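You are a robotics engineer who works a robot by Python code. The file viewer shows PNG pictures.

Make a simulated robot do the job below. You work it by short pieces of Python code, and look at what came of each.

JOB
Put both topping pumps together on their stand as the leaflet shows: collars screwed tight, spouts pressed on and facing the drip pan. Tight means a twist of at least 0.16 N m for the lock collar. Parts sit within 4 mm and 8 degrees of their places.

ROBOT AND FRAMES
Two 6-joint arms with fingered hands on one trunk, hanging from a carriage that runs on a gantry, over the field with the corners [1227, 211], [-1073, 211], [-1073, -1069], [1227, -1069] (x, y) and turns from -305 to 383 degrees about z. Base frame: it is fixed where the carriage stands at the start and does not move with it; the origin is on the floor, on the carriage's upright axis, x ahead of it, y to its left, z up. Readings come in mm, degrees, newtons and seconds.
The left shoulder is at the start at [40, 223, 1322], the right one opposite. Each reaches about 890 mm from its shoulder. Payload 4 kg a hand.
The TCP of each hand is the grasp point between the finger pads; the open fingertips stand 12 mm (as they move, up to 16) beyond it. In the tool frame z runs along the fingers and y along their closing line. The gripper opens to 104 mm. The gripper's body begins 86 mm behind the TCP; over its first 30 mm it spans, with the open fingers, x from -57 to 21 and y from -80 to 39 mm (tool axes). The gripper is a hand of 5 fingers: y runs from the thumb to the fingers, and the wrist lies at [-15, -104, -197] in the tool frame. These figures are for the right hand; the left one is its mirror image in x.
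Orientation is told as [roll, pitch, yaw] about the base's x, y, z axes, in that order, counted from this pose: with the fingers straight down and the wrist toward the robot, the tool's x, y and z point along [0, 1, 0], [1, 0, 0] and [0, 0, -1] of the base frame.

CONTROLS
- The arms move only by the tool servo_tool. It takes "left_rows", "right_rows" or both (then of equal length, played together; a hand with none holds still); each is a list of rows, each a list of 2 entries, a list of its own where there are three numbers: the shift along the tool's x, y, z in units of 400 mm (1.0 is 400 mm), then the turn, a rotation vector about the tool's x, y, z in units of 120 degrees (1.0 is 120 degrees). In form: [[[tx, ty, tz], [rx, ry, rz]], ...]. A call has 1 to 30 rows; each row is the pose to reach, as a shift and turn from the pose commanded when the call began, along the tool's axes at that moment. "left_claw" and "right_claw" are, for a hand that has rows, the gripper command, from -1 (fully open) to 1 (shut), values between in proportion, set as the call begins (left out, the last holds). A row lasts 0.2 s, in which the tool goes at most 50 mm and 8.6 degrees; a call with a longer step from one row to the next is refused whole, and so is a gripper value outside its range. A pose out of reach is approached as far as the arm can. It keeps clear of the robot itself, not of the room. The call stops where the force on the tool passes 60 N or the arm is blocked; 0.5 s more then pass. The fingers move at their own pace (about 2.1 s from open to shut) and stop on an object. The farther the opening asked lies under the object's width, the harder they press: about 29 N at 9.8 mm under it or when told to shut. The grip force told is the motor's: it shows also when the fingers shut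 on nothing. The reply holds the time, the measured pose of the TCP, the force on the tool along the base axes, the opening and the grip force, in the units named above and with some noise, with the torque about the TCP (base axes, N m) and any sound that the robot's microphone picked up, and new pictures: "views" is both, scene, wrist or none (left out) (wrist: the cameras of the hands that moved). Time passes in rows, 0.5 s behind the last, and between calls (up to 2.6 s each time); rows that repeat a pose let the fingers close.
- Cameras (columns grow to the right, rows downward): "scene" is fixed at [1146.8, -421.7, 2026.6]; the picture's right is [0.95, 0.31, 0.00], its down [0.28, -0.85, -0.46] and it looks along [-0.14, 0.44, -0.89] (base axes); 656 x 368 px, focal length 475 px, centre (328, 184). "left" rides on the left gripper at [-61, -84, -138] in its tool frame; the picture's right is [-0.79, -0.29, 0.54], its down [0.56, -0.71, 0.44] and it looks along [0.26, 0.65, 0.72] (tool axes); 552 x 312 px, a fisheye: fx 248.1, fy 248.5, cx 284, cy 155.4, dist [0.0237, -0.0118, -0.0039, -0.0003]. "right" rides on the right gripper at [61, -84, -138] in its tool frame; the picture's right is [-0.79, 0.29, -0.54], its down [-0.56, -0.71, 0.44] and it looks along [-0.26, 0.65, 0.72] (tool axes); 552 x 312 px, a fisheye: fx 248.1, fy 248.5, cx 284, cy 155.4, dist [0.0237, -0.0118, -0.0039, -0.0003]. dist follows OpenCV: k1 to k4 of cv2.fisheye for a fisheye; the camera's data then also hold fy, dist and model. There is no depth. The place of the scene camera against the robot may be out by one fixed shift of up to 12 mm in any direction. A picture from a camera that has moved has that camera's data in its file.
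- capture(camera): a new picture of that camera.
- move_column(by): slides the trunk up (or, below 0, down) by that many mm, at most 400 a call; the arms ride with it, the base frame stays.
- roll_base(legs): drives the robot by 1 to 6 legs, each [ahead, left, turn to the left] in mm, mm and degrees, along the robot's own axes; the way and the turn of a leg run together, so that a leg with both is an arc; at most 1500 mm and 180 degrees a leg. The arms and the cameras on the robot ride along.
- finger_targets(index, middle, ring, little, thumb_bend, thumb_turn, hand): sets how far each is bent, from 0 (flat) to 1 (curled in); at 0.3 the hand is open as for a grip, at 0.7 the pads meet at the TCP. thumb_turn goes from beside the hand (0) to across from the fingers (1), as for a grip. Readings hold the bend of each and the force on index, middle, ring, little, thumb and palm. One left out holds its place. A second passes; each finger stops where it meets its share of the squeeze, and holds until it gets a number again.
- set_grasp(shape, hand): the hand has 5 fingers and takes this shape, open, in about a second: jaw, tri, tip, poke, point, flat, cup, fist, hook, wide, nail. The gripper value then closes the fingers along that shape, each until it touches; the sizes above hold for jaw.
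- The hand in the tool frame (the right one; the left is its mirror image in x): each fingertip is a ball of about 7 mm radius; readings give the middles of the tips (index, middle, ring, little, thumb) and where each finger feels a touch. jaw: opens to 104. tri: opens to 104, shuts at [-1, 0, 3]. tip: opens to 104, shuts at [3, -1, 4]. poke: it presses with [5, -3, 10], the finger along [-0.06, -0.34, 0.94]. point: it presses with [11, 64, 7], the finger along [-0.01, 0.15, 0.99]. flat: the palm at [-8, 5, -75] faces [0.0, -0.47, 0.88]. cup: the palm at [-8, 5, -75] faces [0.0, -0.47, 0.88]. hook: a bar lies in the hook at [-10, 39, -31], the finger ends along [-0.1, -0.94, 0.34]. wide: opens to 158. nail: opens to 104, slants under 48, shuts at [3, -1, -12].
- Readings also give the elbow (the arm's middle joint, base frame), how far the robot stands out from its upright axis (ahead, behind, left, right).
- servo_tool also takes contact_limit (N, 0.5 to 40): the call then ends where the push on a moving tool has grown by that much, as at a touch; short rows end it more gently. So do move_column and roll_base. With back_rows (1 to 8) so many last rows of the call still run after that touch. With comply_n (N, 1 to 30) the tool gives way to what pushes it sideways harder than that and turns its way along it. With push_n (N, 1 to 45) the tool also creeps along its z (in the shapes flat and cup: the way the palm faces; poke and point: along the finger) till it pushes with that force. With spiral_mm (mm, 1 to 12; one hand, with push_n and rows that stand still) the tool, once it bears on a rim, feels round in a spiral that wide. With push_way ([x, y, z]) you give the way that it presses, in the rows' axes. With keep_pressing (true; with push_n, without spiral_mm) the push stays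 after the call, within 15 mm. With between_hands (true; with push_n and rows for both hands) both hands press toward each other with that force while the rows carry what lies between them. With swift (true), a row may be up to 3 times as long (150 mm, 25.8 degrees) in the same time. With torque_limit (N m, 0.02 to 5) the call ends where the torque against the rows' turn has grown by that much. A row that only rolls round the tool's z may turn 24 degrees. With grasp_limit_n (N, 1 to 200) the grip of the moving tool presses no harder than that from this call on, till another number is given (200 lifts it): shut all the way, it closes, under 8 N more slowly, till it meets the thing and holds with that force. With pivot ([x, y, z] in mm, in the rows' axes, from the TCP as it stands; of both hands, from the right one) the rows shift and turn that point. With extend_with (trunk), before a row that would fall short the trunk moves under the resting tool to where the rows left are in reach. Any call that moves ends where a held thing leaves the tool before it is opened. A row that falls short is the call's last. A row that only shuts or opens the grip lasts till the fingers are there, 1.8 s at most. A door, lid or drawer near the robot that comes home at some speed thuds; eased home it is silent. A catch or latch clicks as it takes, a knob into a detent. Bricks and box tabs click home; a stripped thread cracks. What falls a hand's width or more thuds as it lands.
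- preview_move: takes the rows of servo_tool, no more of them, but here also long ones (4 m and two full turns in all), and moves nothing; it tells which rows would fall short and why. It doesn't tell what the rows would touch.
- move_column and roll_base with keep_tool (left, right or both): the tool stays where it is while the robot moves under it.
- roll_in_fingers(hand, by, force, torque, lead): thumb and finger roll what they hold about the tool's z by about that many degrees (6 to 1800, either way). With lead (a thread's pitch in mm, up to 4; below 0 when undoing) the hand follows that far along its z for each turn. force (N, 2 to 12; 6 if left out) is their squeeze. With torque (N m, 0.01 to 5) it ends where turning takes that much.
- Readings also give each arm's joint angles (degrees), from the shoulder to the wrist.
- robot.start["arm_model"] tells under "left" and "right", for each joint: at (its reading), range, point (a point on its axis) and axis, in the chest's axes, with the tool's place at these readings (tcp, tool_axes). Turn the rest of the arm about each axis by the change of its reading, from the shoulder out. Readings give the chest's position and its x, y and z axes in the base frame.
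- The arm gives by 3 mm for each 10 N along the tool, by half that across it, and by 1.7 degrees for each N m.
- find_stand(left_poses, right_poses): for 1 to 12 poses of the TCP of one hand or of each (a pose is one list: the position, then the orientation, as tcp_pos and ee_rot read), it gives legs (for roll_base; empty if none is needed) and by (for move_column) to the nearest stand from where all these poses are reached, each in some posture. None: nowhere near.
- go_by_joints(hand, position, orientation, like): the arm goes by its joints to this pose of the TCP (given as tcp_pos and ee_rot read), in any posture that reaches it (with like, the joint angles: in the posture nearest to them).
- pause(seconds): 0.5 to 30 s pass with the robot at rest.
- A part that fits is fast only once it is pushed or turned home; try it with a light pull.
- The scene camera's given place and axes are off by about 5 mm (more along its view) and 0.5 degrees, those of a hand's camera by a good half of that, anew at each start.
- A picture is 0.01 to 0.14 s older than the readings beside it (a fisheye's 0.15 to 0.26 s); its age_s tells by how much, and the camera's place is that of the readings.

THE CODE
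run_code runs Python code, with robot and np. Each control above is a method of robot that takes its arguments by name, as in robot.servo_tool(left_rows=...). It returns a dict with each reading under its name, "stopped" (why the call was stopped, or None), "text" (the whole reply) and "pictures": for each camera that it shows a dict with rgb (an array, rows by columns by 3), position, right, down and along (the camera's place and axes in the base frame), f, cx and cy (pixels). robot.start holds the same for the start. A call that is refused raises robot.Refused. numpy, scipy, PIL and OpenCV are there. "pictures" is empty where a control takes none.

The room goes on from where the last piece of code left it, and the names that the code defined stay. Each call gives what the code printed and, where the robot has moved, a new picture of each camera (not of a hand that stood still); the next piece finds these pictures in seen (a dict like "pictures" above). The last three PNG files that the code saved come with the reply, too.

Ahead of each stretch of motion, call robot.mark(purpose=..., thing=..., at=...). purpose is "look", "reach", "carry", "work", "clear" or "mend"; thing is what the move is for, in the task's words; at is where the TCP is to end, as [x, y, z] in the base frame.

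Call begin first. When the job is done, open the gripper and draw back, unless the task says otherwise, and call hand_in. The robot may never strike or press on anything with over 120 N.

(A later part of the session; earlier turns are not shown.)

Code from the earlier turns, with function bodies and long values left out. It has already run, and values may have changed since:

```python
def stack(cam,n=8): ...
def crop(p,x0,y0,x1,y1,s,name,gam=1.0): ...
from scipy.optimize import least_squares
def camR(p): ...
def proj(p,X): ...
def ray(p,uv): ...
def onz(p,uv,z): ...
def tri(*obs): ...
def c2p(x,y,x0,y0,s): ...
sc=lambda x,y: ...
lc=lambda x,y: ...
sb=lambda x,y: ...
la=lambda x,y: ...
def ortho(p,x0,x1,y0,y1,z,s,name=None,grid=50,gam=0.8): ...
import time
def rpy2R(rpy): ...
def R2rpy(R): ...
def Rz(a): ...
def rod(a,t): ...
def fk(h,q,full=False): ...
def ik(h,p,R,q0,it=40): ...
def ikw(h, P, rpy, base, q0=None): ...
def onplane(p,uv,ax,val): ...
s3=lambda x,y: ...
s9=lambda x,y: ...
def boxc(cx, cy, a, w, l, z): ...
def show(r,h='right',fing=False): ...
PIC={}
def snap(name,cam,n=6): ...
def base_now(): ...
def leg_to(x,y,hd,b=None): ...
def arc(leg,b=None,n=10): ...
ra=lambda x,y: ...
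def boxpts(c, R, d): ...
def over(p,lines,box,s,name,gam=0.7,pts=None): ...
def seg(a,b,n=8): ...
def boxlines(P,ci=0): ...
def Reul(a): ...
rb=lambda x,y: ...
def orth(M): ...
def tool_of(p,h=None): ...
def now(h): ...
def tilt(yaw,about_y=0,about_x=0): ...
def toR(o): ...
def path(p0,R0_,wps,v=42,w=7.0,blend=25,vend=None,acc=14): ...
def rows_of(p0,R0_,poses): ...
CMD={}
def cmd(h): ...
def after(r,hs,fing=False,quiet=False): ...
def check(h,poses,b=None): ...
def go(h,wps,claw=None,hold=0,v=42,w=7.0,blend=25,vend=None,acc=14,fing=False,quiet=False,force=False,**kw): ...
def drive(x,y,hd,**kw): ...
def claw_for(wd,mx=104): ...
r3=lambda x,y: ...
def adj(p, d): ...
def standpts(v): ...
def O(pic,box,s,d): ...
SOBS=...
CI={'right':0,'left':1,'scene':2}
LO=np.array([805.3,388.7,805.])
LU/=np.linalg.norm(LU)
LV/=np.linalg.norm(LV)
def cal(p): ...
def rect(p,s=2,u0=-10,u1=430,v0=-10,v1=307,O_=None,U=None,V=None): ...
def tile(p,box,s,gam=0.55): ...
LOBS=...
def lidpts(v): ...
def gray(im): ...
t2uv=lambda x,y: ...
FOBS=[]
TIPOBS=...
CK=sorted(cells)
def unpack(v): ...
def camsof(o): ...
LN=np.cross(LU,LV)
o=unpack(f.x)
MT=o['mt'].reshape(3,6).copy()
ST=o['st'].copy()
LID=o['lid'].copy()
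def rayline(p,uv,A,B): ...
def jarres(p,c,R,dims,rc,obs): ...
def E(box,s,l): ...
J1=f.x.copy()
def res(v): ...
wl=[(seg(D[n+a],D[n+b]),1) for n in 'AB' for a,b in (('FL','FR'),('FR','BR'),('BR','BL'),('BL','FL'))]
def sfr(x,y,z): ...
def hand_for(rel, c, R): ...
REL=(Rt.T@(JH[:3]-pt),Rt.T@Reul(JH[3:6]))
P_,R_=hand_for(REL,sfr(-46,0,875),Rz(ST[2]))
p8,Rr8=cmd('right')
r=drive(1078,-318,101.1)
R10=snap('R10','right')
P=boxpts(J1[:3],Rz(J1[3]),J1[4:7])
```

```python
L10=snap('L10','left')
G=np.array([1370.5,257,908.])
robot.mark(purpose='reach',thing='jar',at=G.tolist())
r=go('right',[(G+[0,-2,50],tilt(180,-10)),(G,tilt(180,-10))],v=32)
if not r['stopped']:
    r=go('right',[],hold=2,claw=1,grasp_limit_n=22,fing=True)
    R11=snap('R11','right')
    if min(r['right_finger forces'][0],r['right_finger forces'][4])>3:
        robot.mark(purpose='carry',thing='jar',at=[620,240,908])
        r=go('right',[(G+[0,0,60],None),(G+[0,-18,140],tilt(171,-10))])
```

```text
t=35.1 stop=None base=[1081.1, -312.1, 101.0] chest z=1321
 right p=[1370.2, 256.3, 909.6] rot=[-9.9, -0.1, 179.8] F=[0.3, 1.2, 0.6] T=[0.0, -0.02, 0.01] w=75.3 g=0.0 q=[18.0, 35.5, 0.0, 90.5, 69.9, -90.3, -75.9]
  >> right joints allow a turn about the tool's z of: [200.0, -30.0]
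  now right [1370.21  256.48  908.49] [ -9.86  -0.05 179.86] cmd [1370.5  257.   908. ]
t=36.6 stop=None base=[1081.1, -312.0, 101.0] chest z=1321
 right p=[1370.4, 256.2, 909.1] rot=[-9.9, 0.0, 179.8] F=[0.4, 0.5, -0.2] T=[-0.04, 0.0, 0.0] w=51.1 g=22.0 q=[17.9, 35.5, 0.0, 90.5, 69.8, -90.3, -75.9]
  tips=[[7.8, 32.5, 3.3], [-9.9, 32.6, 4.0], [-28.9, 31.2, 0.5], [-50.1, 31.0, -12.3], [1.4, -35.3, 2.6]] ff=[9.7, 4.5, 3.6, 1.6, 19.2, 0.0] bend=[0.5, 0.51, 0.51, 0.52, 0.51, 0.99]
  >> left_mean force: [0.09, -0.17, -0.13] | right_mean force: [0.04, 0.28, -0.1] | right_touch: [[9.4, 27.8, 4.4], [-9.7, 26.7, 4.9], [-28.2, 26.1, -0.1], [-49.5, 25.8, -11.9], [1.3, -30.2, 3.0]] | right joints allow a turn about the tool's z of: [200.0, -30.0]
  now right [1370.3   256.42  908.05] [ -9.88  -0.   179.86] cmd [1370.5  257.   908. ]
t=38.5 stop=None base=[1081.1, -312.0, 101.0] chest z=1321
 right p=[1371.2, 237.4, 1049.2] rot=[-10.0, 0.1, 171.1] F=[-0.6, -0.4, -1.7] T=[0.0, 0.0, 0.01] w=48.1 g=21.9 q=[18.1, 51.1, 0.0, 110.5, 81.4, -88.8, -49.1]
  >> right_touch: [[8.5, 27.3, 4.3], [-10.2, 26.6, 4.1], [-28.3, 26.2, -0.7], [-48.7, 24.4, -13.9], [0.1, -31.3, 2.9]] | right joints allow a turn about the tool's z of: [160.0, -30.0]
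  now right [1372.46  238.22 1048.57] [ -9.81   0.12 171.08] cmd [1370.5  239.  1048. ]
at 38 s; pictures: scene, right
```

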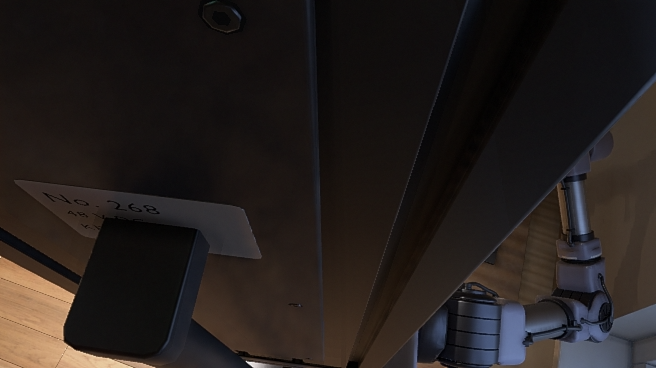

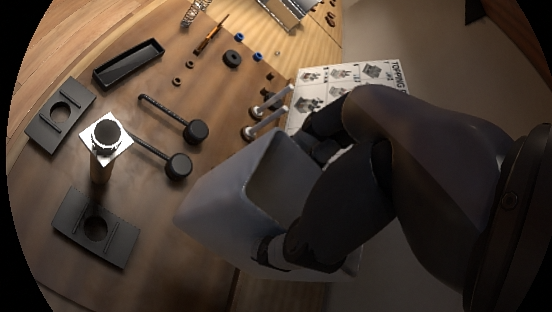

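```python
R12=snap('R12','right')
robot.mark(purpose='carry',thing='jar',at=[620,237,1048])
r=drive(328,-313,101.0)
R13=snap('R13','right'); print(tool_of(R13)[0],R2rpy(tool_of(R13)[1]))
crop(R13,160,120,380,295,6,'b.png',0.7)
over(cal(R13),wl,(30,125,330,312),5,'a.png');
```

```text
t=43.1 stop=None base=[340.3, -309.5, 100.7] chest z=1322
 right p=[630.8, 244.8, 1048.2] rot=[-9.8, 0.2, 170.6] F=[-0.5, 0.2, -1.6] T=[-0.02, 0.0, 0.02] w=47.3 g=22.4 q=[18.2, 51.0, 0.0, 110.4, 81.3, -88.9, -49.1]
  >> right_touch: [[8.6, 26.5, 3.8], [-9.9, 26.5, 4.1], [-28.3, 25.4, -0.3], [-48.9, 25.5, -12.1], [-0.2, -31.8, 3.0]]
[ 631.11  244.   1048.22] [ -9.85   0.13 170.61]
at 43 s; pictures: scene, right, left, b.png, a.png
```

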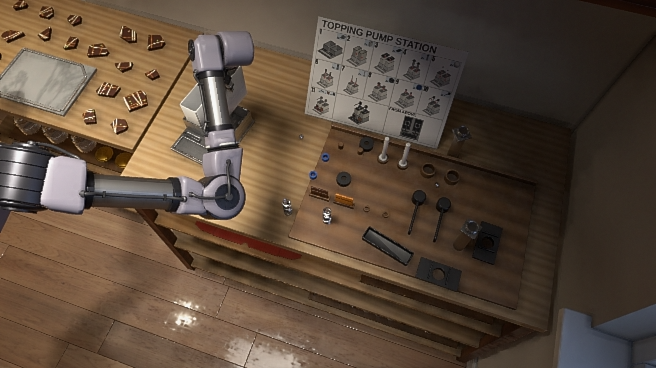

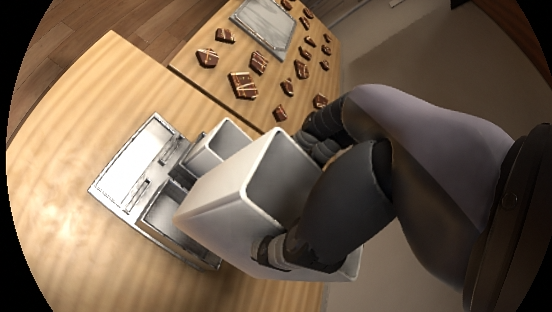

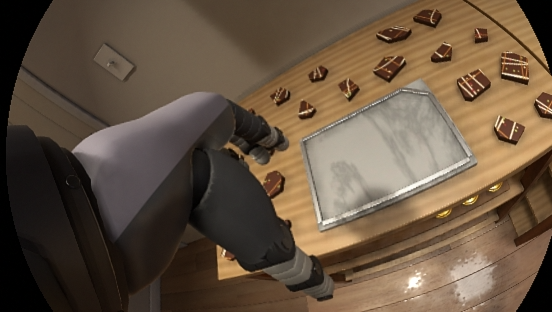

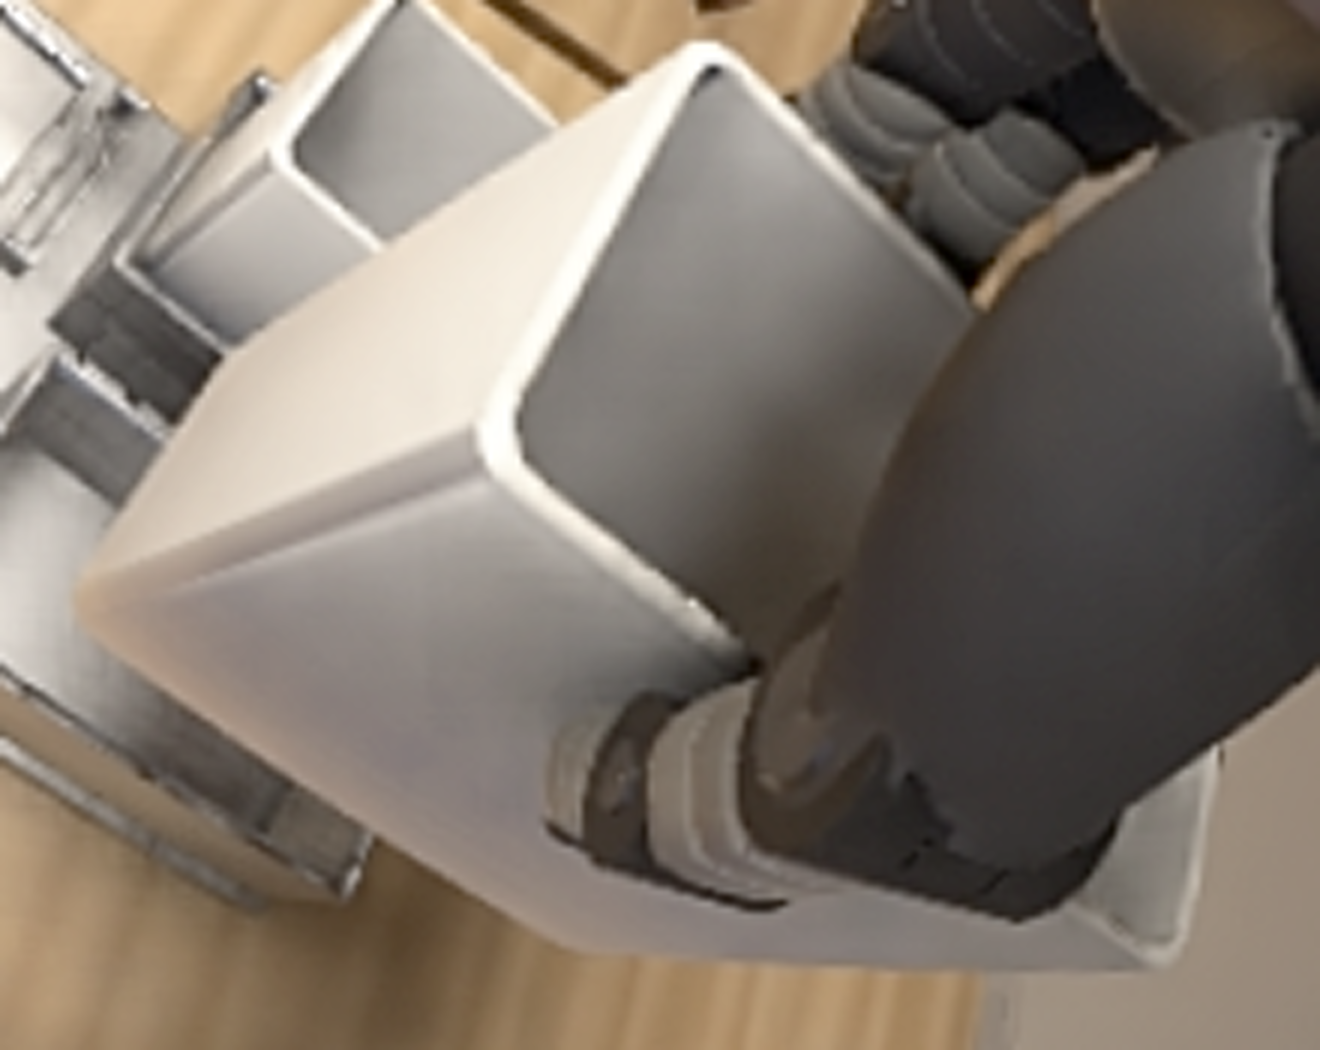

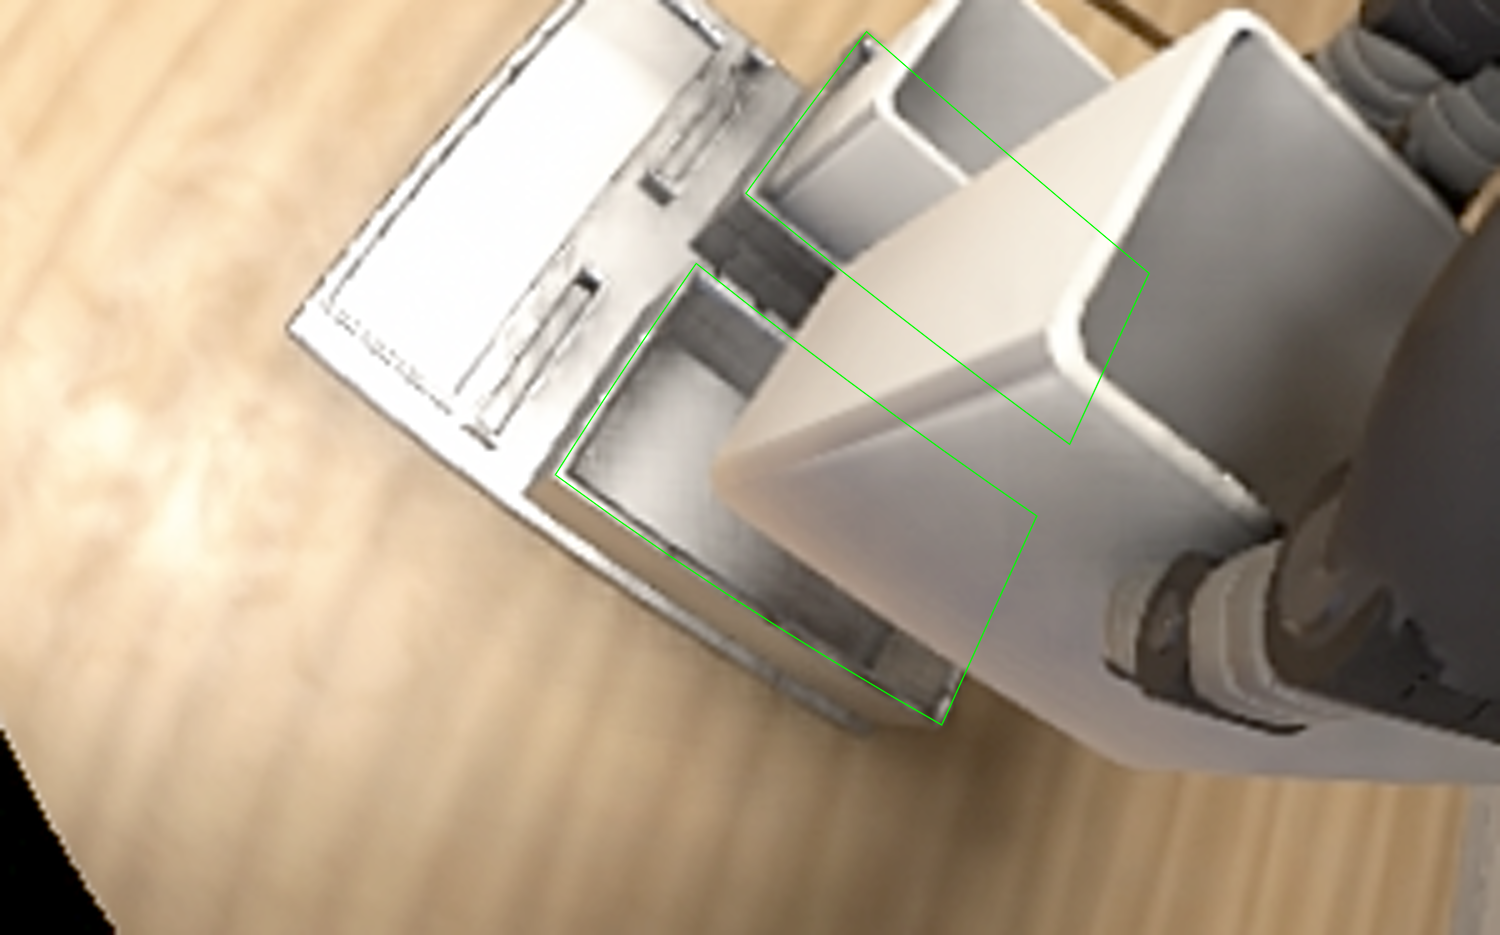

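```python
e13=E((160,120),6,[((0,4),[(260,333),(470,185),(670,55)]),((0,1),[(205,383),(105,535)]),((1,2),[(105,643),(330,800),(530,930)]),((2,6),[(620,955),(850,967),(1120,968)]),((4,5),[(668,90),(500,372)]),((5,6),[(520,500),(700,640),(1080,922),(1125,953)]),((6,7),[(1220,770),(1190,915)]),((7,4),[(760,80),(950,280)])])
pt,Rt=tool_of(R13); C=cal(R13)
touch=np.array([[8.6,26.8,4.0],[-10,26.5,4.1],[-28.3,25.8,-0.5],[-48.8,25.0,-13],[0.0,-31.6,3.0]])@Rt.T+pt
def res(v):
    c=v[:3]; R=Reul(v[3:6]); t=(touch-c)@R
    return np.r_[jarres(C,c,R,J1[4:7],J1[7],e13),(np.abs(t[:,0])-J1[4]/2)/1.5]
f=least_squares(res,[633,257,960,0,0,-10]); print(f.x,f.fun); JH=f.x.copy()
REL=(Rt.T@(JH[:3]-pt),Rt.T@Reul(JH[3:6])); CMD['right']=(pt,Rt)
P_,R_=hand_for(REL,sfr(46,0,875),Rz(ST[2])); print(P_,R2rpy(R_))
assert np.abs(f.fun).max()<2.5 and np.abs(JH[3:5]).max()<4
robot.mark(purpose='carry',thing='jar',at=(P_-[0,0,55]).tolist())
r=go('right',[(P_+[0,0,50],R_),(P_,R_)],v=32,blend=15)
R14=snap('R14','right'); p7,Rr7=tool_of(R14)
P=boxpts(p7+Rr7@REL[0],Rr7@REL[1],J1[4:7])
over(cal(R14),boxlines(P)+wl,(100,90,380,312),5,'a.png');
```

```text
[634.77 257.57 958.92   0.32   0.52 -11.67] [-0.94  0.28  0.4  -0.22  0.02  0.24  0.19 -0.55 -0.57 -0.55 -0.44  0.59 -0.06  0.28  0.36 -0.13 -0.17 -0.14  0.07  0.01  0.47 -0.56 -0.25 -0.2  -0.14  0.7 ]
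[618.01 237.04 964.36] [ -9.51   0.63 172.45]
t=44.6 stop=None base=[340.2, -309.4, 100.7] chest z=1322
 right p=[618.1, 237.8, 963.7] rot=[-9.4, 0.4, 172.6] F=[-0.2, 0.4, -1.6] T=[-0.02, 0.03, 0.01] w=47.3 g=22.3 q=[12.6, 42.1, 0.0, 106.4, 72.7, -87.3, -57.8]
  >> right_touch: [[8.8, 26.8, 3.6], [-9.9, 26.8, 4.2], [-27.9, 26.2, 0.7], [-49.3, 25.4, -12.5], [-0.4, -30.9, 3.1]] | right joints allow a turn about the tool's z of: [180.0, -30.0]
  now right [616.47 238.23 964.86] [ -9.39   0.33 172.57] cmd [618.01 237.04 964.36]
at 45 s; pictures: scene, right, a.png
```

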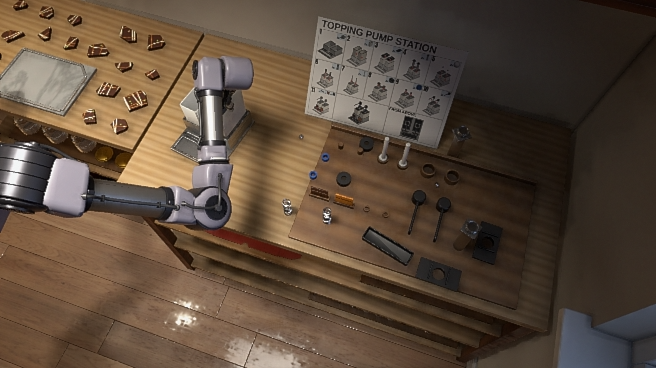

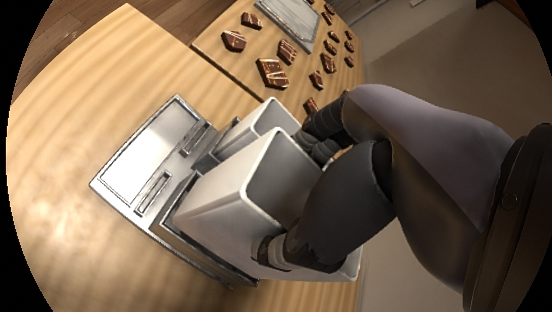

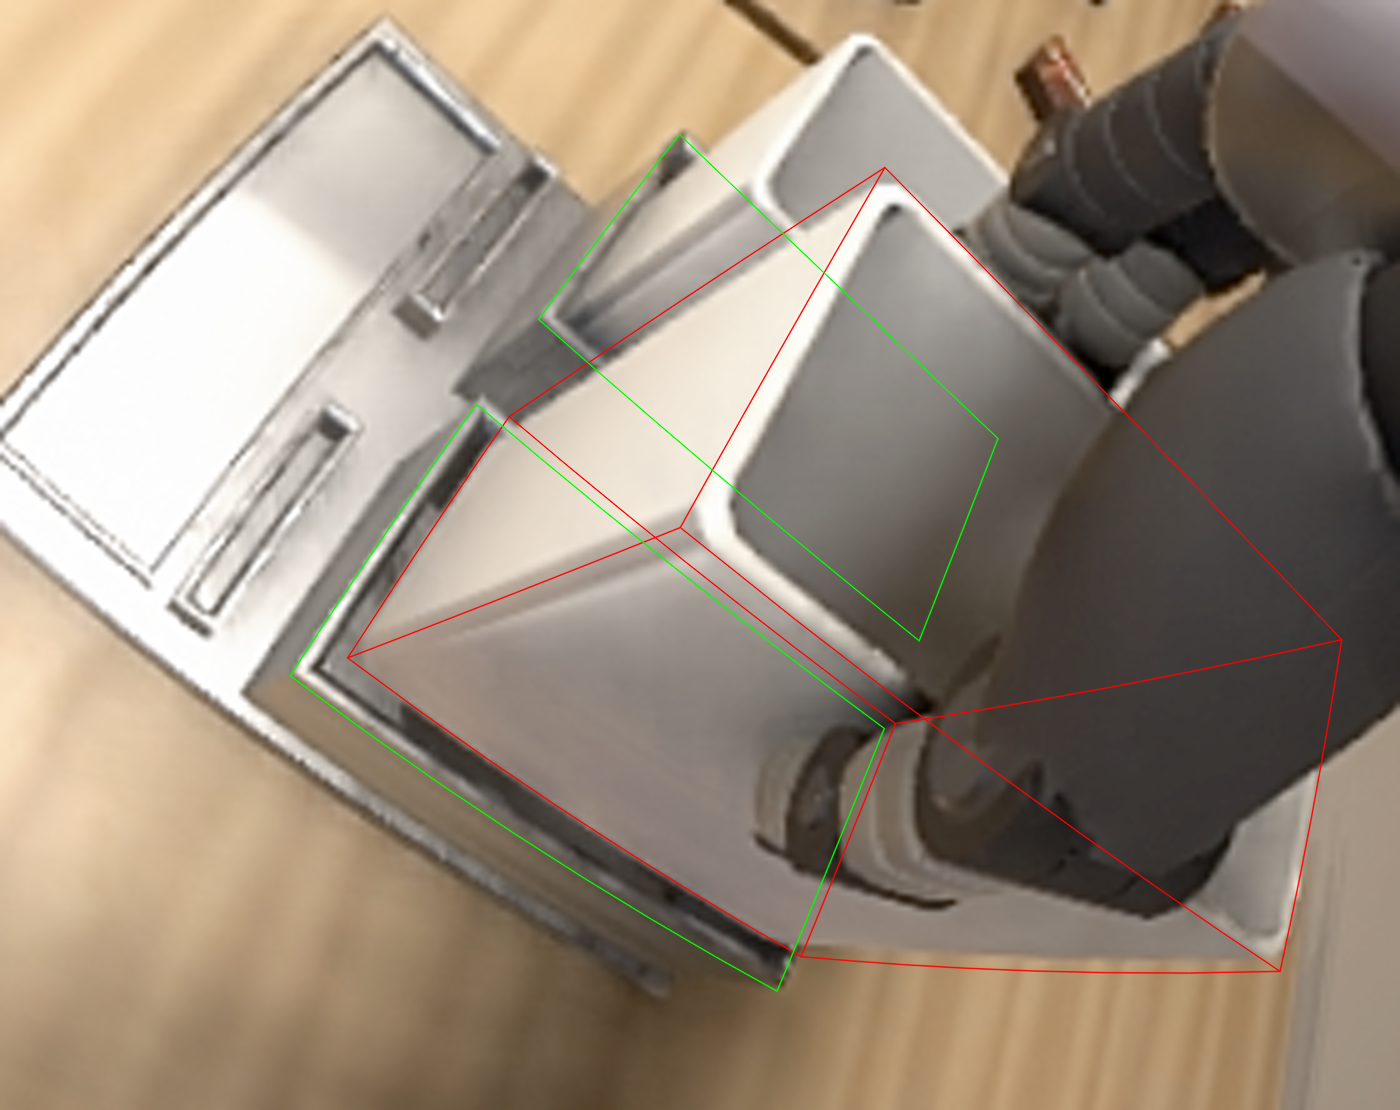

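```python
r=go('right',[(P_+[-0.2,0.6,-5],R_),(P_+[-0.2,0.6,-64],R_)],v=5,acc=5,vend=3,blend=2,contact_limit=5,fing=True)
p8,Rr8=now('right'); print('jar bottom',p8+Rr8@REL[0])
```

```text
t=47.9 stop=stopped in row 14 (right hand): the force on the tool changed by as much as was asked; the commanded pose now lies on the row's line, as far along as the tool got base=[340.2, -309.4, 100.7] chest z=1322
 right p=[617.3, 238.5, 908.1] rot=[-9.4, 0.4, 172.6] F=[-0.3, 0.5, 0.5] T=[0.0, -0.01, -0.03] w=47.0 g=21.7 q=[10.7, 36.8, 0.0, 100.6, 67.7, -84.9, -64.6]
  tips=[[7.8, 32.5, 3.3], [-10.2, 32.6, 3.7], [-28.9, 31.2, 0.5], [-49.5, 29.8, -12.6], [-0.4, -34.5, 2.8]] ff=[11.7, 5.5, 3.3, 2.0, 22.3, 0.1] bend=[0.51, 0.51, 0.52, 0.53, 0.56, 1.0]
  >> right_touch: [[8.6, 27.2, 3.4], [-9.6, 27.6, 4.4], [-28.6, 25.3, -0.5], [-49.1, 24.9, -12.8], [-0.6, -30.9, 3.2]] | right joints allow a turn about the tool's z of: [190.0, -40.0] | stopped in row 14 (right hand): the force on the tool changed by as much as was asked; the commanded pose now lies on the row's line, as far along as the tool got
  now right [616.55 237.79 909.39] [ -9.28   0.34 172.56] cmd None
jar bottom [619.96 250.55 819.96]
at 48 s; pictures: scene, right
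```

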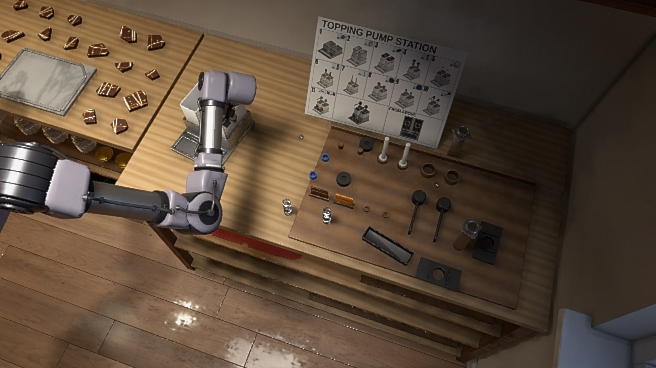

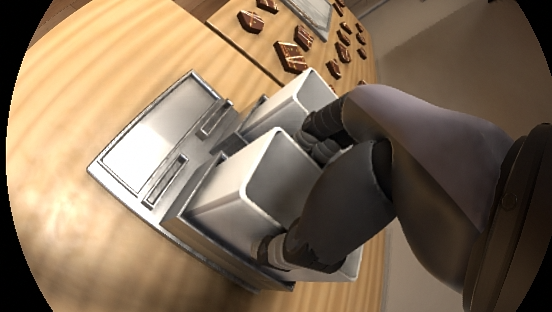

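```python
p8,Rr8=cmd('right')
robot.mark(purpose='clear',thing='jar',at=(p8+[0,0,80]).tolist())
r=go('right',[],hold=1,claw=claw_for(64),quiet=True)
r=go('right',[(p8+[0,-2,42],None),(p8+[5,-25,75],tilt(178,0))],blend=15)
R15=snap('R15','right')
crop(R10,15,10,195,135,8,'a.png',0.6)
crop(R10,20,140,140,262,8,'b.png',0.5)
crop(R12,15,30,195,200,7,'c.png',0.6)
for b in [(1020,-520,101,1322),(1000,-450,101,1322),(950,-400,101,1322),(1040,-560,101,1322)]:
    for z in (830,985):
        q,e,mar,pts=ikw('right',[1312,4,z],178*np.array([0,0,1]),b); print(b,q,round(e,1),round(mar),pts[2])
```

```text
t=50.8 stop=None base=[340.2, -309.5, 100.7] chest z=1322
 right p=[620.4, 214.3, 983.8] rot=[-0.4, 0.5, 178.1] F=[-0.2, -0.9, -0.1] T=[0.02, 0.03, -0.04] w=63.5 g=0.1 q=[17.0, 43.3, 0.0, 103.7, 80.7, -98.6, -56.6]
  >> right joints allow a turn about the tool's z of: [170.0, -20.0]
  now right [620.7  213.85 982.62] [ -0.39   0.48 178.25] cmd [621.55 212.79 984.39]
(1020, -520, 101, 1322) [ 14.04  31.99  83.    67.71 -90.93 -77.77] 0.0 24 [1391.08 -305.07 1046.19]
(1020, -520, 101, 1322) [ 16.85  45.61 102.27  83.16 -97.47 -57.38] 0.0 18 [1453.8  -294.32 1100.38]
(1000, -450, 101, 1322) [ -2.25  42.41  97.72  77.72 -81.98 -73.25] 0.0 33 [1435.18 -303.99 1066.91]
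(1000, -450, 101, 1322) [ -5.28  70.82 115.25 100.89 -71.65 -57.38] 0.0 29 [1526.52 -286.79 1206.59]
(950, -400, 101, 1322) [-16.62  57.52 101.36  91.96 -68.18 -77.82] 0.0 43 [1450.75 -286.21 1136.23]
(950, -400, 101, 1322) [-33.55 105.57 120.93 112.24 -28.71 -57.62] 109.6 23 [1472.12 -180.07 1382.23]
(1040, -560, 101, 1322) [ 23.19  26.4   72.82  61.22 -92.88 -81.11] 0.0 22 [1372.98 -302.51 1050.6 ]
(1040, -560, 101, 1322) [  26.26   35.82   93.69   73.77 -104.47  -60.3 ] 0.0 11 [1420.2  -291.9  1085.16]
at 51 s; pictures: scene, right, a.png, b.png, c.png
```

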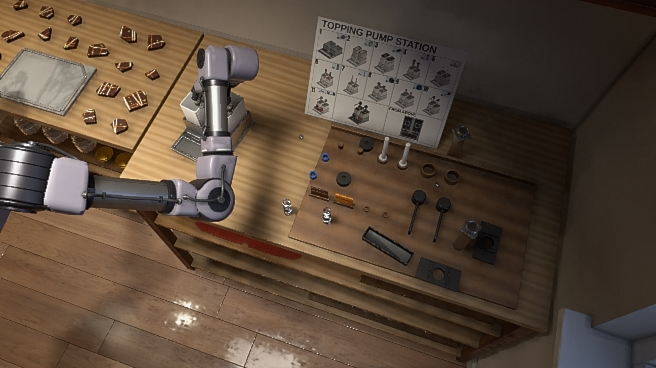

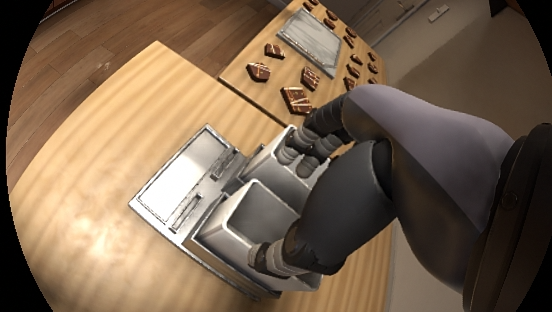

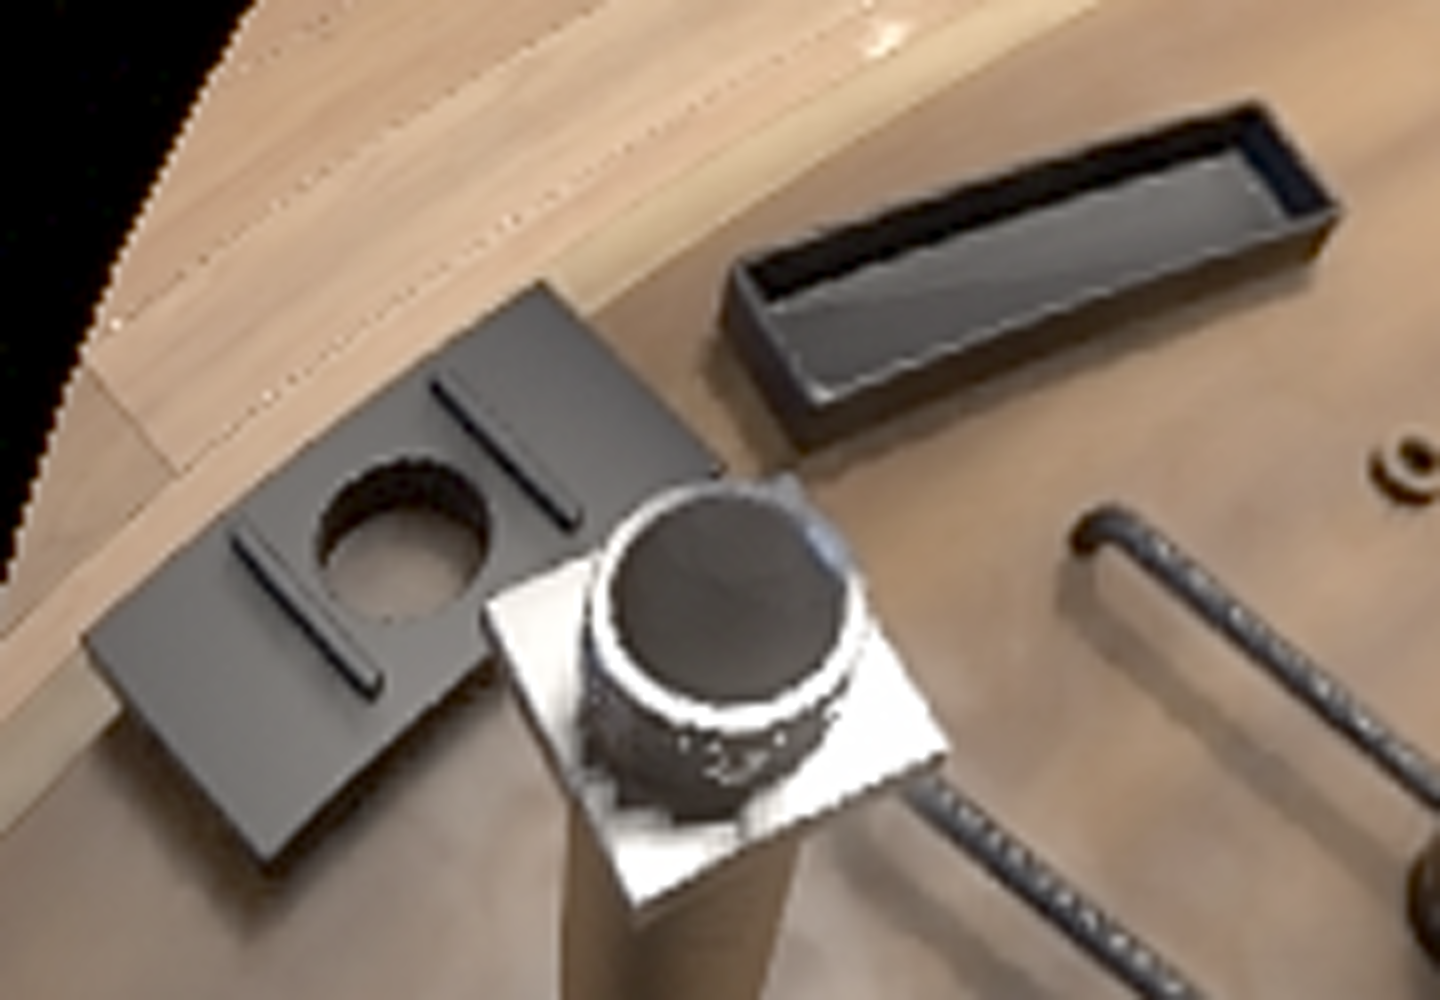

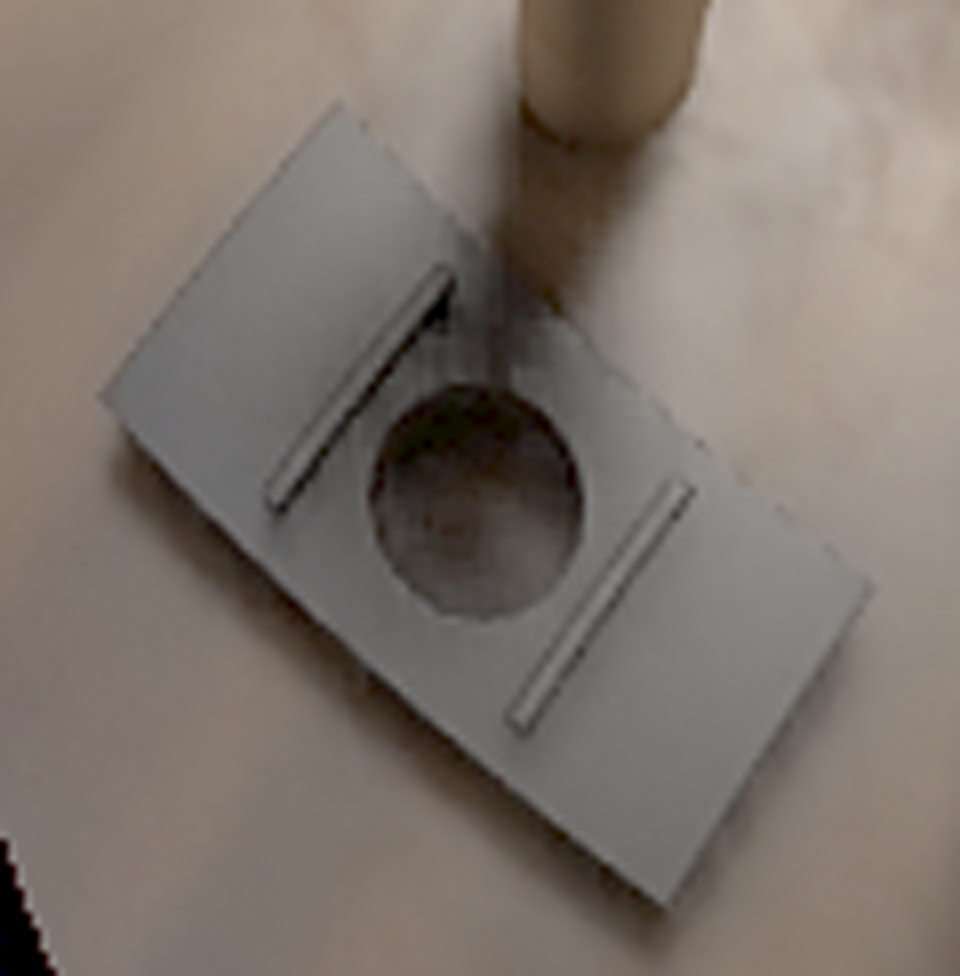

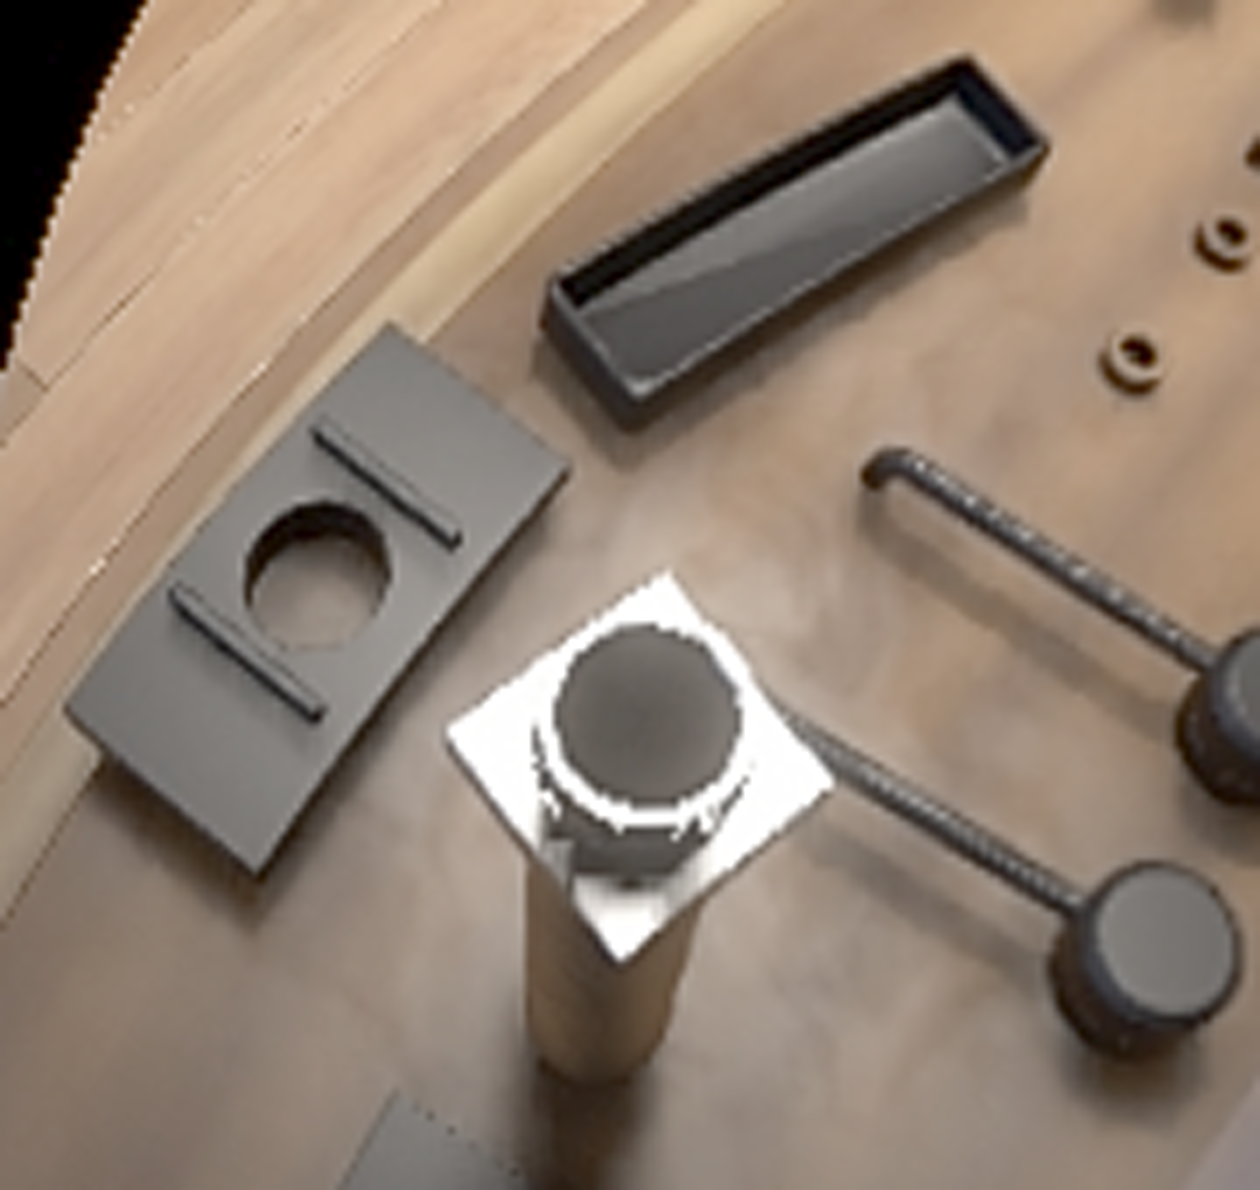

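```python
GRP={}; OBS=[]
def addgrp(name,fn,v0): GRP[name]=[fn,np.array(v0,float)]
def addobs(g,l,s=0.4):
    for n,k,uv in l: OBS.append((g,n,k,np.array(uv),s))
def leafpts(v):
    D={}
    for i,k in enumerate(CK):
        u,w=v[3+2*i:5+2*i]; D[k]=LO+u*LU+w*LV+LN*(v[0]+v[1]*(u-210)/210+v[2]*(w-150)/150)
    return D
addgrp('st',standpts,ST); addobs('st',SOBS); addgrp('lid',lidpts,LID); addobs('lid',LOBS)
addgrp('leaf',leafpts,np.r_[o['pl'],o['lf']]); addobs('leaf',FOBS,0.25)
PP={}
def BA(nfev=12):
    global MT
    hp=sorted({n for g,n,k,uv,s in OBS if PIC[n]['cam']!='scene'}); gs=list(GRP)
    idx={}; i=18
    for n in hp: idx[n]=slice(i,i+6); i+=6
    for g in gs: idx['g'+g]=slice(i,i+len(GRP[g][1])); i+=len(GRP[g][1])
    v=np.zeros(i); v[:18]=MT.ravel()
    for n in hp: v[idx[n]]=PP.get(n,np.zeros(6))
    for g in gs: v[idx['g'+g]]=GRP[g][1]
    blocks={}
    for g,n,k,uv,s in OBS: blocks.setdefault((g,n),[]).append((k,uv,s))
    def fb(g,n,d,D):
        b=blocks[(g,n)]; return ((proj(adj(PIC[n],d),np.array([D[k] for k,_,_ in b]))-np.array([u for _,u,_ in b]))/np.array([s for _,_,s in b])[:,None]).ravel()
    pri=np.zeros(i); pri[:18]=1/np.array([[2,2,2,.25,.25,.25]]*2+[[6,6,8,.4,.4,.4]]).ravel()
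    for n in hp: pri[idx[n]]=1/np.array([.8,.8,.8,.08,.08,.08])
    for it in range(nfev):
        H=np.diag(pri**2+1e-6); gr=pri**2*v; rms={}
        Ds={}
        for g in gs:
            x=v[idx['g'+g]]; Ds[g]=[GRP[g][0](x)]+[GRP[g][0](x+1e-3*e) for e in np.eye(len(x))]
        for (g,n) in blocks:
            c=CI[PIC[n]['cam']]; d=v[6*c:6*c+6]+(v[idx[n]] if n in idx else 0)
            r0=fb(g,n,d,Ds[g][0]); J=np.zeros((len(r0),i))
            Jd=np.array([(fb(g,n,d+1e-3*e,Ds[g][0])-r0)/1e-3 for e in np.eye(6)]).T
            J[:,6*c:6*c+6]=Jd
            if n in idx: J[:,idx[n]]=Jd
            J[:,idx['g'+g]]=np.array([(fb(g,n,d,D)-r0)/1e-3 for D in Ds[g][1:]]).T
            w=1/np.sqrt(1+(r0/1.5)**2); H+=J.T@(J*w[:,None]); gr+=J.T@(w*r0); rms[(g,n)]=np.abs(r0).max()
        for n,t,uv in TIPOBS:
            p,R=tool_of(PIC[n]); ft=lambda d:(proj(adj(PIC[n],d),p+R@t)[0]-uv)/1.5
            r0=ft(v[:6]); J=np.array([(ft(v[:6]+1e-3*e)-r0)/1e-3 for e in np.eye(6)]).T; H[:6,:6]+=J.T@J; gr[:6]+=J.T@r0
        dv=-np.linalg.solve(H,gr); v+=dv
        if np.abs(dv).max()<0.01: break
    MT=v[:18].reshape(3,6).copy()
    for n in hp: PP[n]=v[idx[n]].copy()
    sd=np.sqrt(np.diag(np.linalg.inv(H)))
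    for g in gs: GRP[g][1]=v[idx['g'+g]].copy()
    print('mount',MT[0],sd[:6],'| bad:',{k:round(x,1) for k,x in rms.items() if x>3.5})
    return {g:sd[idx['g'+g]] for g in gs}
def cb(n):
    p=PIC[n]; return adj(p,MT[CI[p['cam']]]+PP.get(n,np.zeros(6)))
addobs('lid',O('R10',(15,10),8,dict(bFL=(543,279),bFR=(80,638),bBR=(264,861),bH=(403,540)))+O('R10',(20,140),8,dict(aFL=(340,100),aFR=(98,396),aBR=(667,907),aBL=(876,586),aH=(477,501))))
addobs('lid',O('R12',(15,30),7,dict(bFL=(390,322),bBL=(572,467),bBR=(257,873),bFR=(64,709),bH=(317,577),aFL=(398,1093))))
def rectpts(x,y,a,dx,dy,z,suf=''):
    return {m+suf:np.array([x,y,z])+Rz(a)@[sx*dx/2,sy*dy/2,0] for m,sx,sy in (('FL',-1,-1),('FR',1,-1),('BR',1,1),('BL',-1,1),('C',0,0))}
def panpts(v): return {**rectpts(*v[:6]),**rectpts(*v[:5],v[6],'b')}
addgrp('pan',panpts,[1162,42,-15,140,38,828,816])
addobs('pan',O('R10',(15,10),8,dict(FL=(1258,98),BL=(1343,208),BR=(812,412),FR=(730,268),BRb=(800,452),FRb=(718,322))),0.5)
addobs('pan',O('R12',(15,30),7,dict(FL=(967,52),BL=(1052,146),BR=(632,402),FR=(549,282),BRb=(628,432),FRb=(539,322))),0.5)
addobs('pan',O('R1',(100,40),8,dict(BL=(146,118),BR=(692,241),FR=(672,358),FL=(100,228),FLb=(97,275),FRb=(655,396))),0.5)
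addobs('pan',O('S0',(350,205),8,dict(BL=(157,170),BR=(513,384),FR=(452,482),FL=(96,261))),0.5)
def cylpts(v):
    x,y,a,s,zf,zt=v; return {**rectpts(x,y,a,s,s,zf),'T':np.array([x,y,zt])}
addgrp('c2',cylpts,[1343,110,-12,40,925,940])
addobs('c2',O('R10',(15,10),8,dict(FR=(482,604),BR=(638,908),BL=(953,748),FL=(793,474),T=(728,598))))
addobs('c2',O('R12',(15,30),7,dict(FR=(445,733),BR=(622,965),BL=(838,780),FL=(667,567),T=(648,714))))
addobs('c2',O('R5',(20,70),6,dict(FR=(513,450),BR=(693,612),BL=(828,435),FL=(664,282),T=(698,416))))
addobs('c2',O('R2',(30,252),8,dict(BL=(198,192))))
addobs('c2',O('S0',(350,205),8,dict(T=(980,171))))
t0=time.time(); sd=BA(); print(time.time()-t0)
for g in ('st','lid','pan','c2'): print(g,GRP[g][1],'\n   sd',sd[g])
print(panpts(GRP['pan'][1])); print(lidpts(GRP['lid'][1]))
```

```text
mount [-1.31  1.9   0.55 -0.03  0.08 -0.14] [0.72 0.64 0.87 0.09 0.09 0.08] | bad: {('st', 'L0'): np.float64(3.7), ('lid', 'R1'): np.float64(3.8)}
0.7450888156890869
st [577.06 257.81  -9.87  92.1   67.01 119.1  866.16 816.02 166.15 139.1   63.38] 
   sd [0.74 0.73 0.1  0.33 0.29 0.39 1.33 1.51 0.69 0.45 0.76]
lid [  57.35  109.32  827.65 1417.65  135.04   -2.77 1311.84    8.38   -1.89] 
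   sd [0.24 0.31 1.24 0.5  0.55 0.14 0.53 0.58 0.18]
pan [1166.49   41.11  -14.96  137.19   37.29  830.58  815.99] 
   sd [0.59 0.59 0.23 0.53 0.5  1.29 1.39]
c2 [1347.9   107.05  -18.51   40.65  937.28  951.51] 
   sd [0.56 0.53 0.25 0.21 1.26 1.26]
{'FL': array([1095.4 ,   40.81,  830.58]), 'FR': array([1227.94,    5.39,  830.58]), 'BR': array([1237.57,   41.42,  830.58]), 'BL': array([1105.03,   76.84,  830.58]), 'C': array([1166.49,   41.11,  830.58]), 'FLb': array([1095.4 ,   40.81,  815.99]), 'FRb': array([1227.94,    5.39,  815.99]), 'BRb': array([1237.57,   41.42,  815.99]), 'BLb': array([1105.03,   76.84,  815.99]), 'Cb': array([1166.49,   41.11,  815.99])}
{'aFL': array([1386.36,   81.83,  827.65]), 'aFR': array([1443.64,   79.05,  827.65]), 'aBR': array([1448.93,  188.25,  827.65]), 'aBL': array([1391.65,  191.02,  827.65]), 'aH': array([1417.65,  135.04,  827.65]), 'bFL': array([1256.26,  -18.48,  827.65]), 'bFR': array([1365.52,  -22.09,  827.65]), 'bBR': array([1367.42,   35.23,  827.65]), 'bBL': array([1258.16,   38.84,  827.65]), 'bH': array([1311.84,    8.38,  827.65])}
at 51 s; pictures: none, as the robot has not moved
```

```python
ST=GRP['st'][1].copy()
robot.mark(purpose='reach',thing='lid',at=[1312,2,830])
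r=drive(1030,-522,100.7)
r=robot.set_grasp(shape='wide',hand='right'); show(r,fing=True)
R16=snap('R16','right'); print(tool_of(R16)[0])
def poly(D,ks,ci=0,close=True):
    ks=list(ks)+([ks[0]] if close else []); return [(seg(D[a],D[b]),ci) for a,b in zip(ks[:-1],ks[1:])]
def circ(c,r,ci=0,n=40,R=None):
    t=np.linspace(0,2*np.pi,n+1); P=np.stack([r*np.cos(t),r*np.sin(t),0*t],1)
    return [(np.array(c)+(P if R is None else P@R.T),ci)]
D=lidpts(GRP['lid'][1]); lidb=poly(D,['bFL','bFR','bBR','bBL'])+circ(D['bH'],15); lida=poly(D,['aFL','aFR','aBR','aBL'])+circ(D['aH'],15)
over(cal(R16),lidb+lida+poly(panpts(GRP['pan'][1]),['FL','FR','BR','BL'],1),(80,80,380,312),4,'a.png',0.6);
```

```text
t=54.8 stop=None base=[1018.8, -519.0, 100.8] chest z=1322
 right p=[1299.7, 3.5, 983.2] rot=[-0.4, 0.5, 178.4] F=[-0.7, -0.5, 0.3] T=[0.01, 0.02, -0.03] w=63.5 g=0.0 q=[17.0, 43.3, 0.0, 103.9, 80.7, -98.6, -56.4]
t=55.7 stop=None base=[1019.1, -519.1, 100.8] chest z=1322
 right p=[1300.1, 3.5, 983.3] rot=[-0.4, 0.5, 178.4] F=[0.1, -0.2, -0.1] T=[-0.06, 0.02, 0.01] w=147.4 g=0.1 q=[17.0, 43.3, 0.0, 103.9, 80.7, -98.6, -56.4]
  tips=[[13.7, 85.5, -16.3], [-9.4, 84.3, -15.4], [-33.8, 81.9, -15.2], [-59.3, 75.9, -37.1], [0.3, -83.8, -12.5]] ff=[0.0, 0.0, 0.1, 0.0, 0.0, 0.0] bend=[0.12, 0.15, 0.14, 0.0, 0.0, 0.96]
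[1301.01    2.1   983.43]
at 56 s; pictures: scene, right, left, a.png
```

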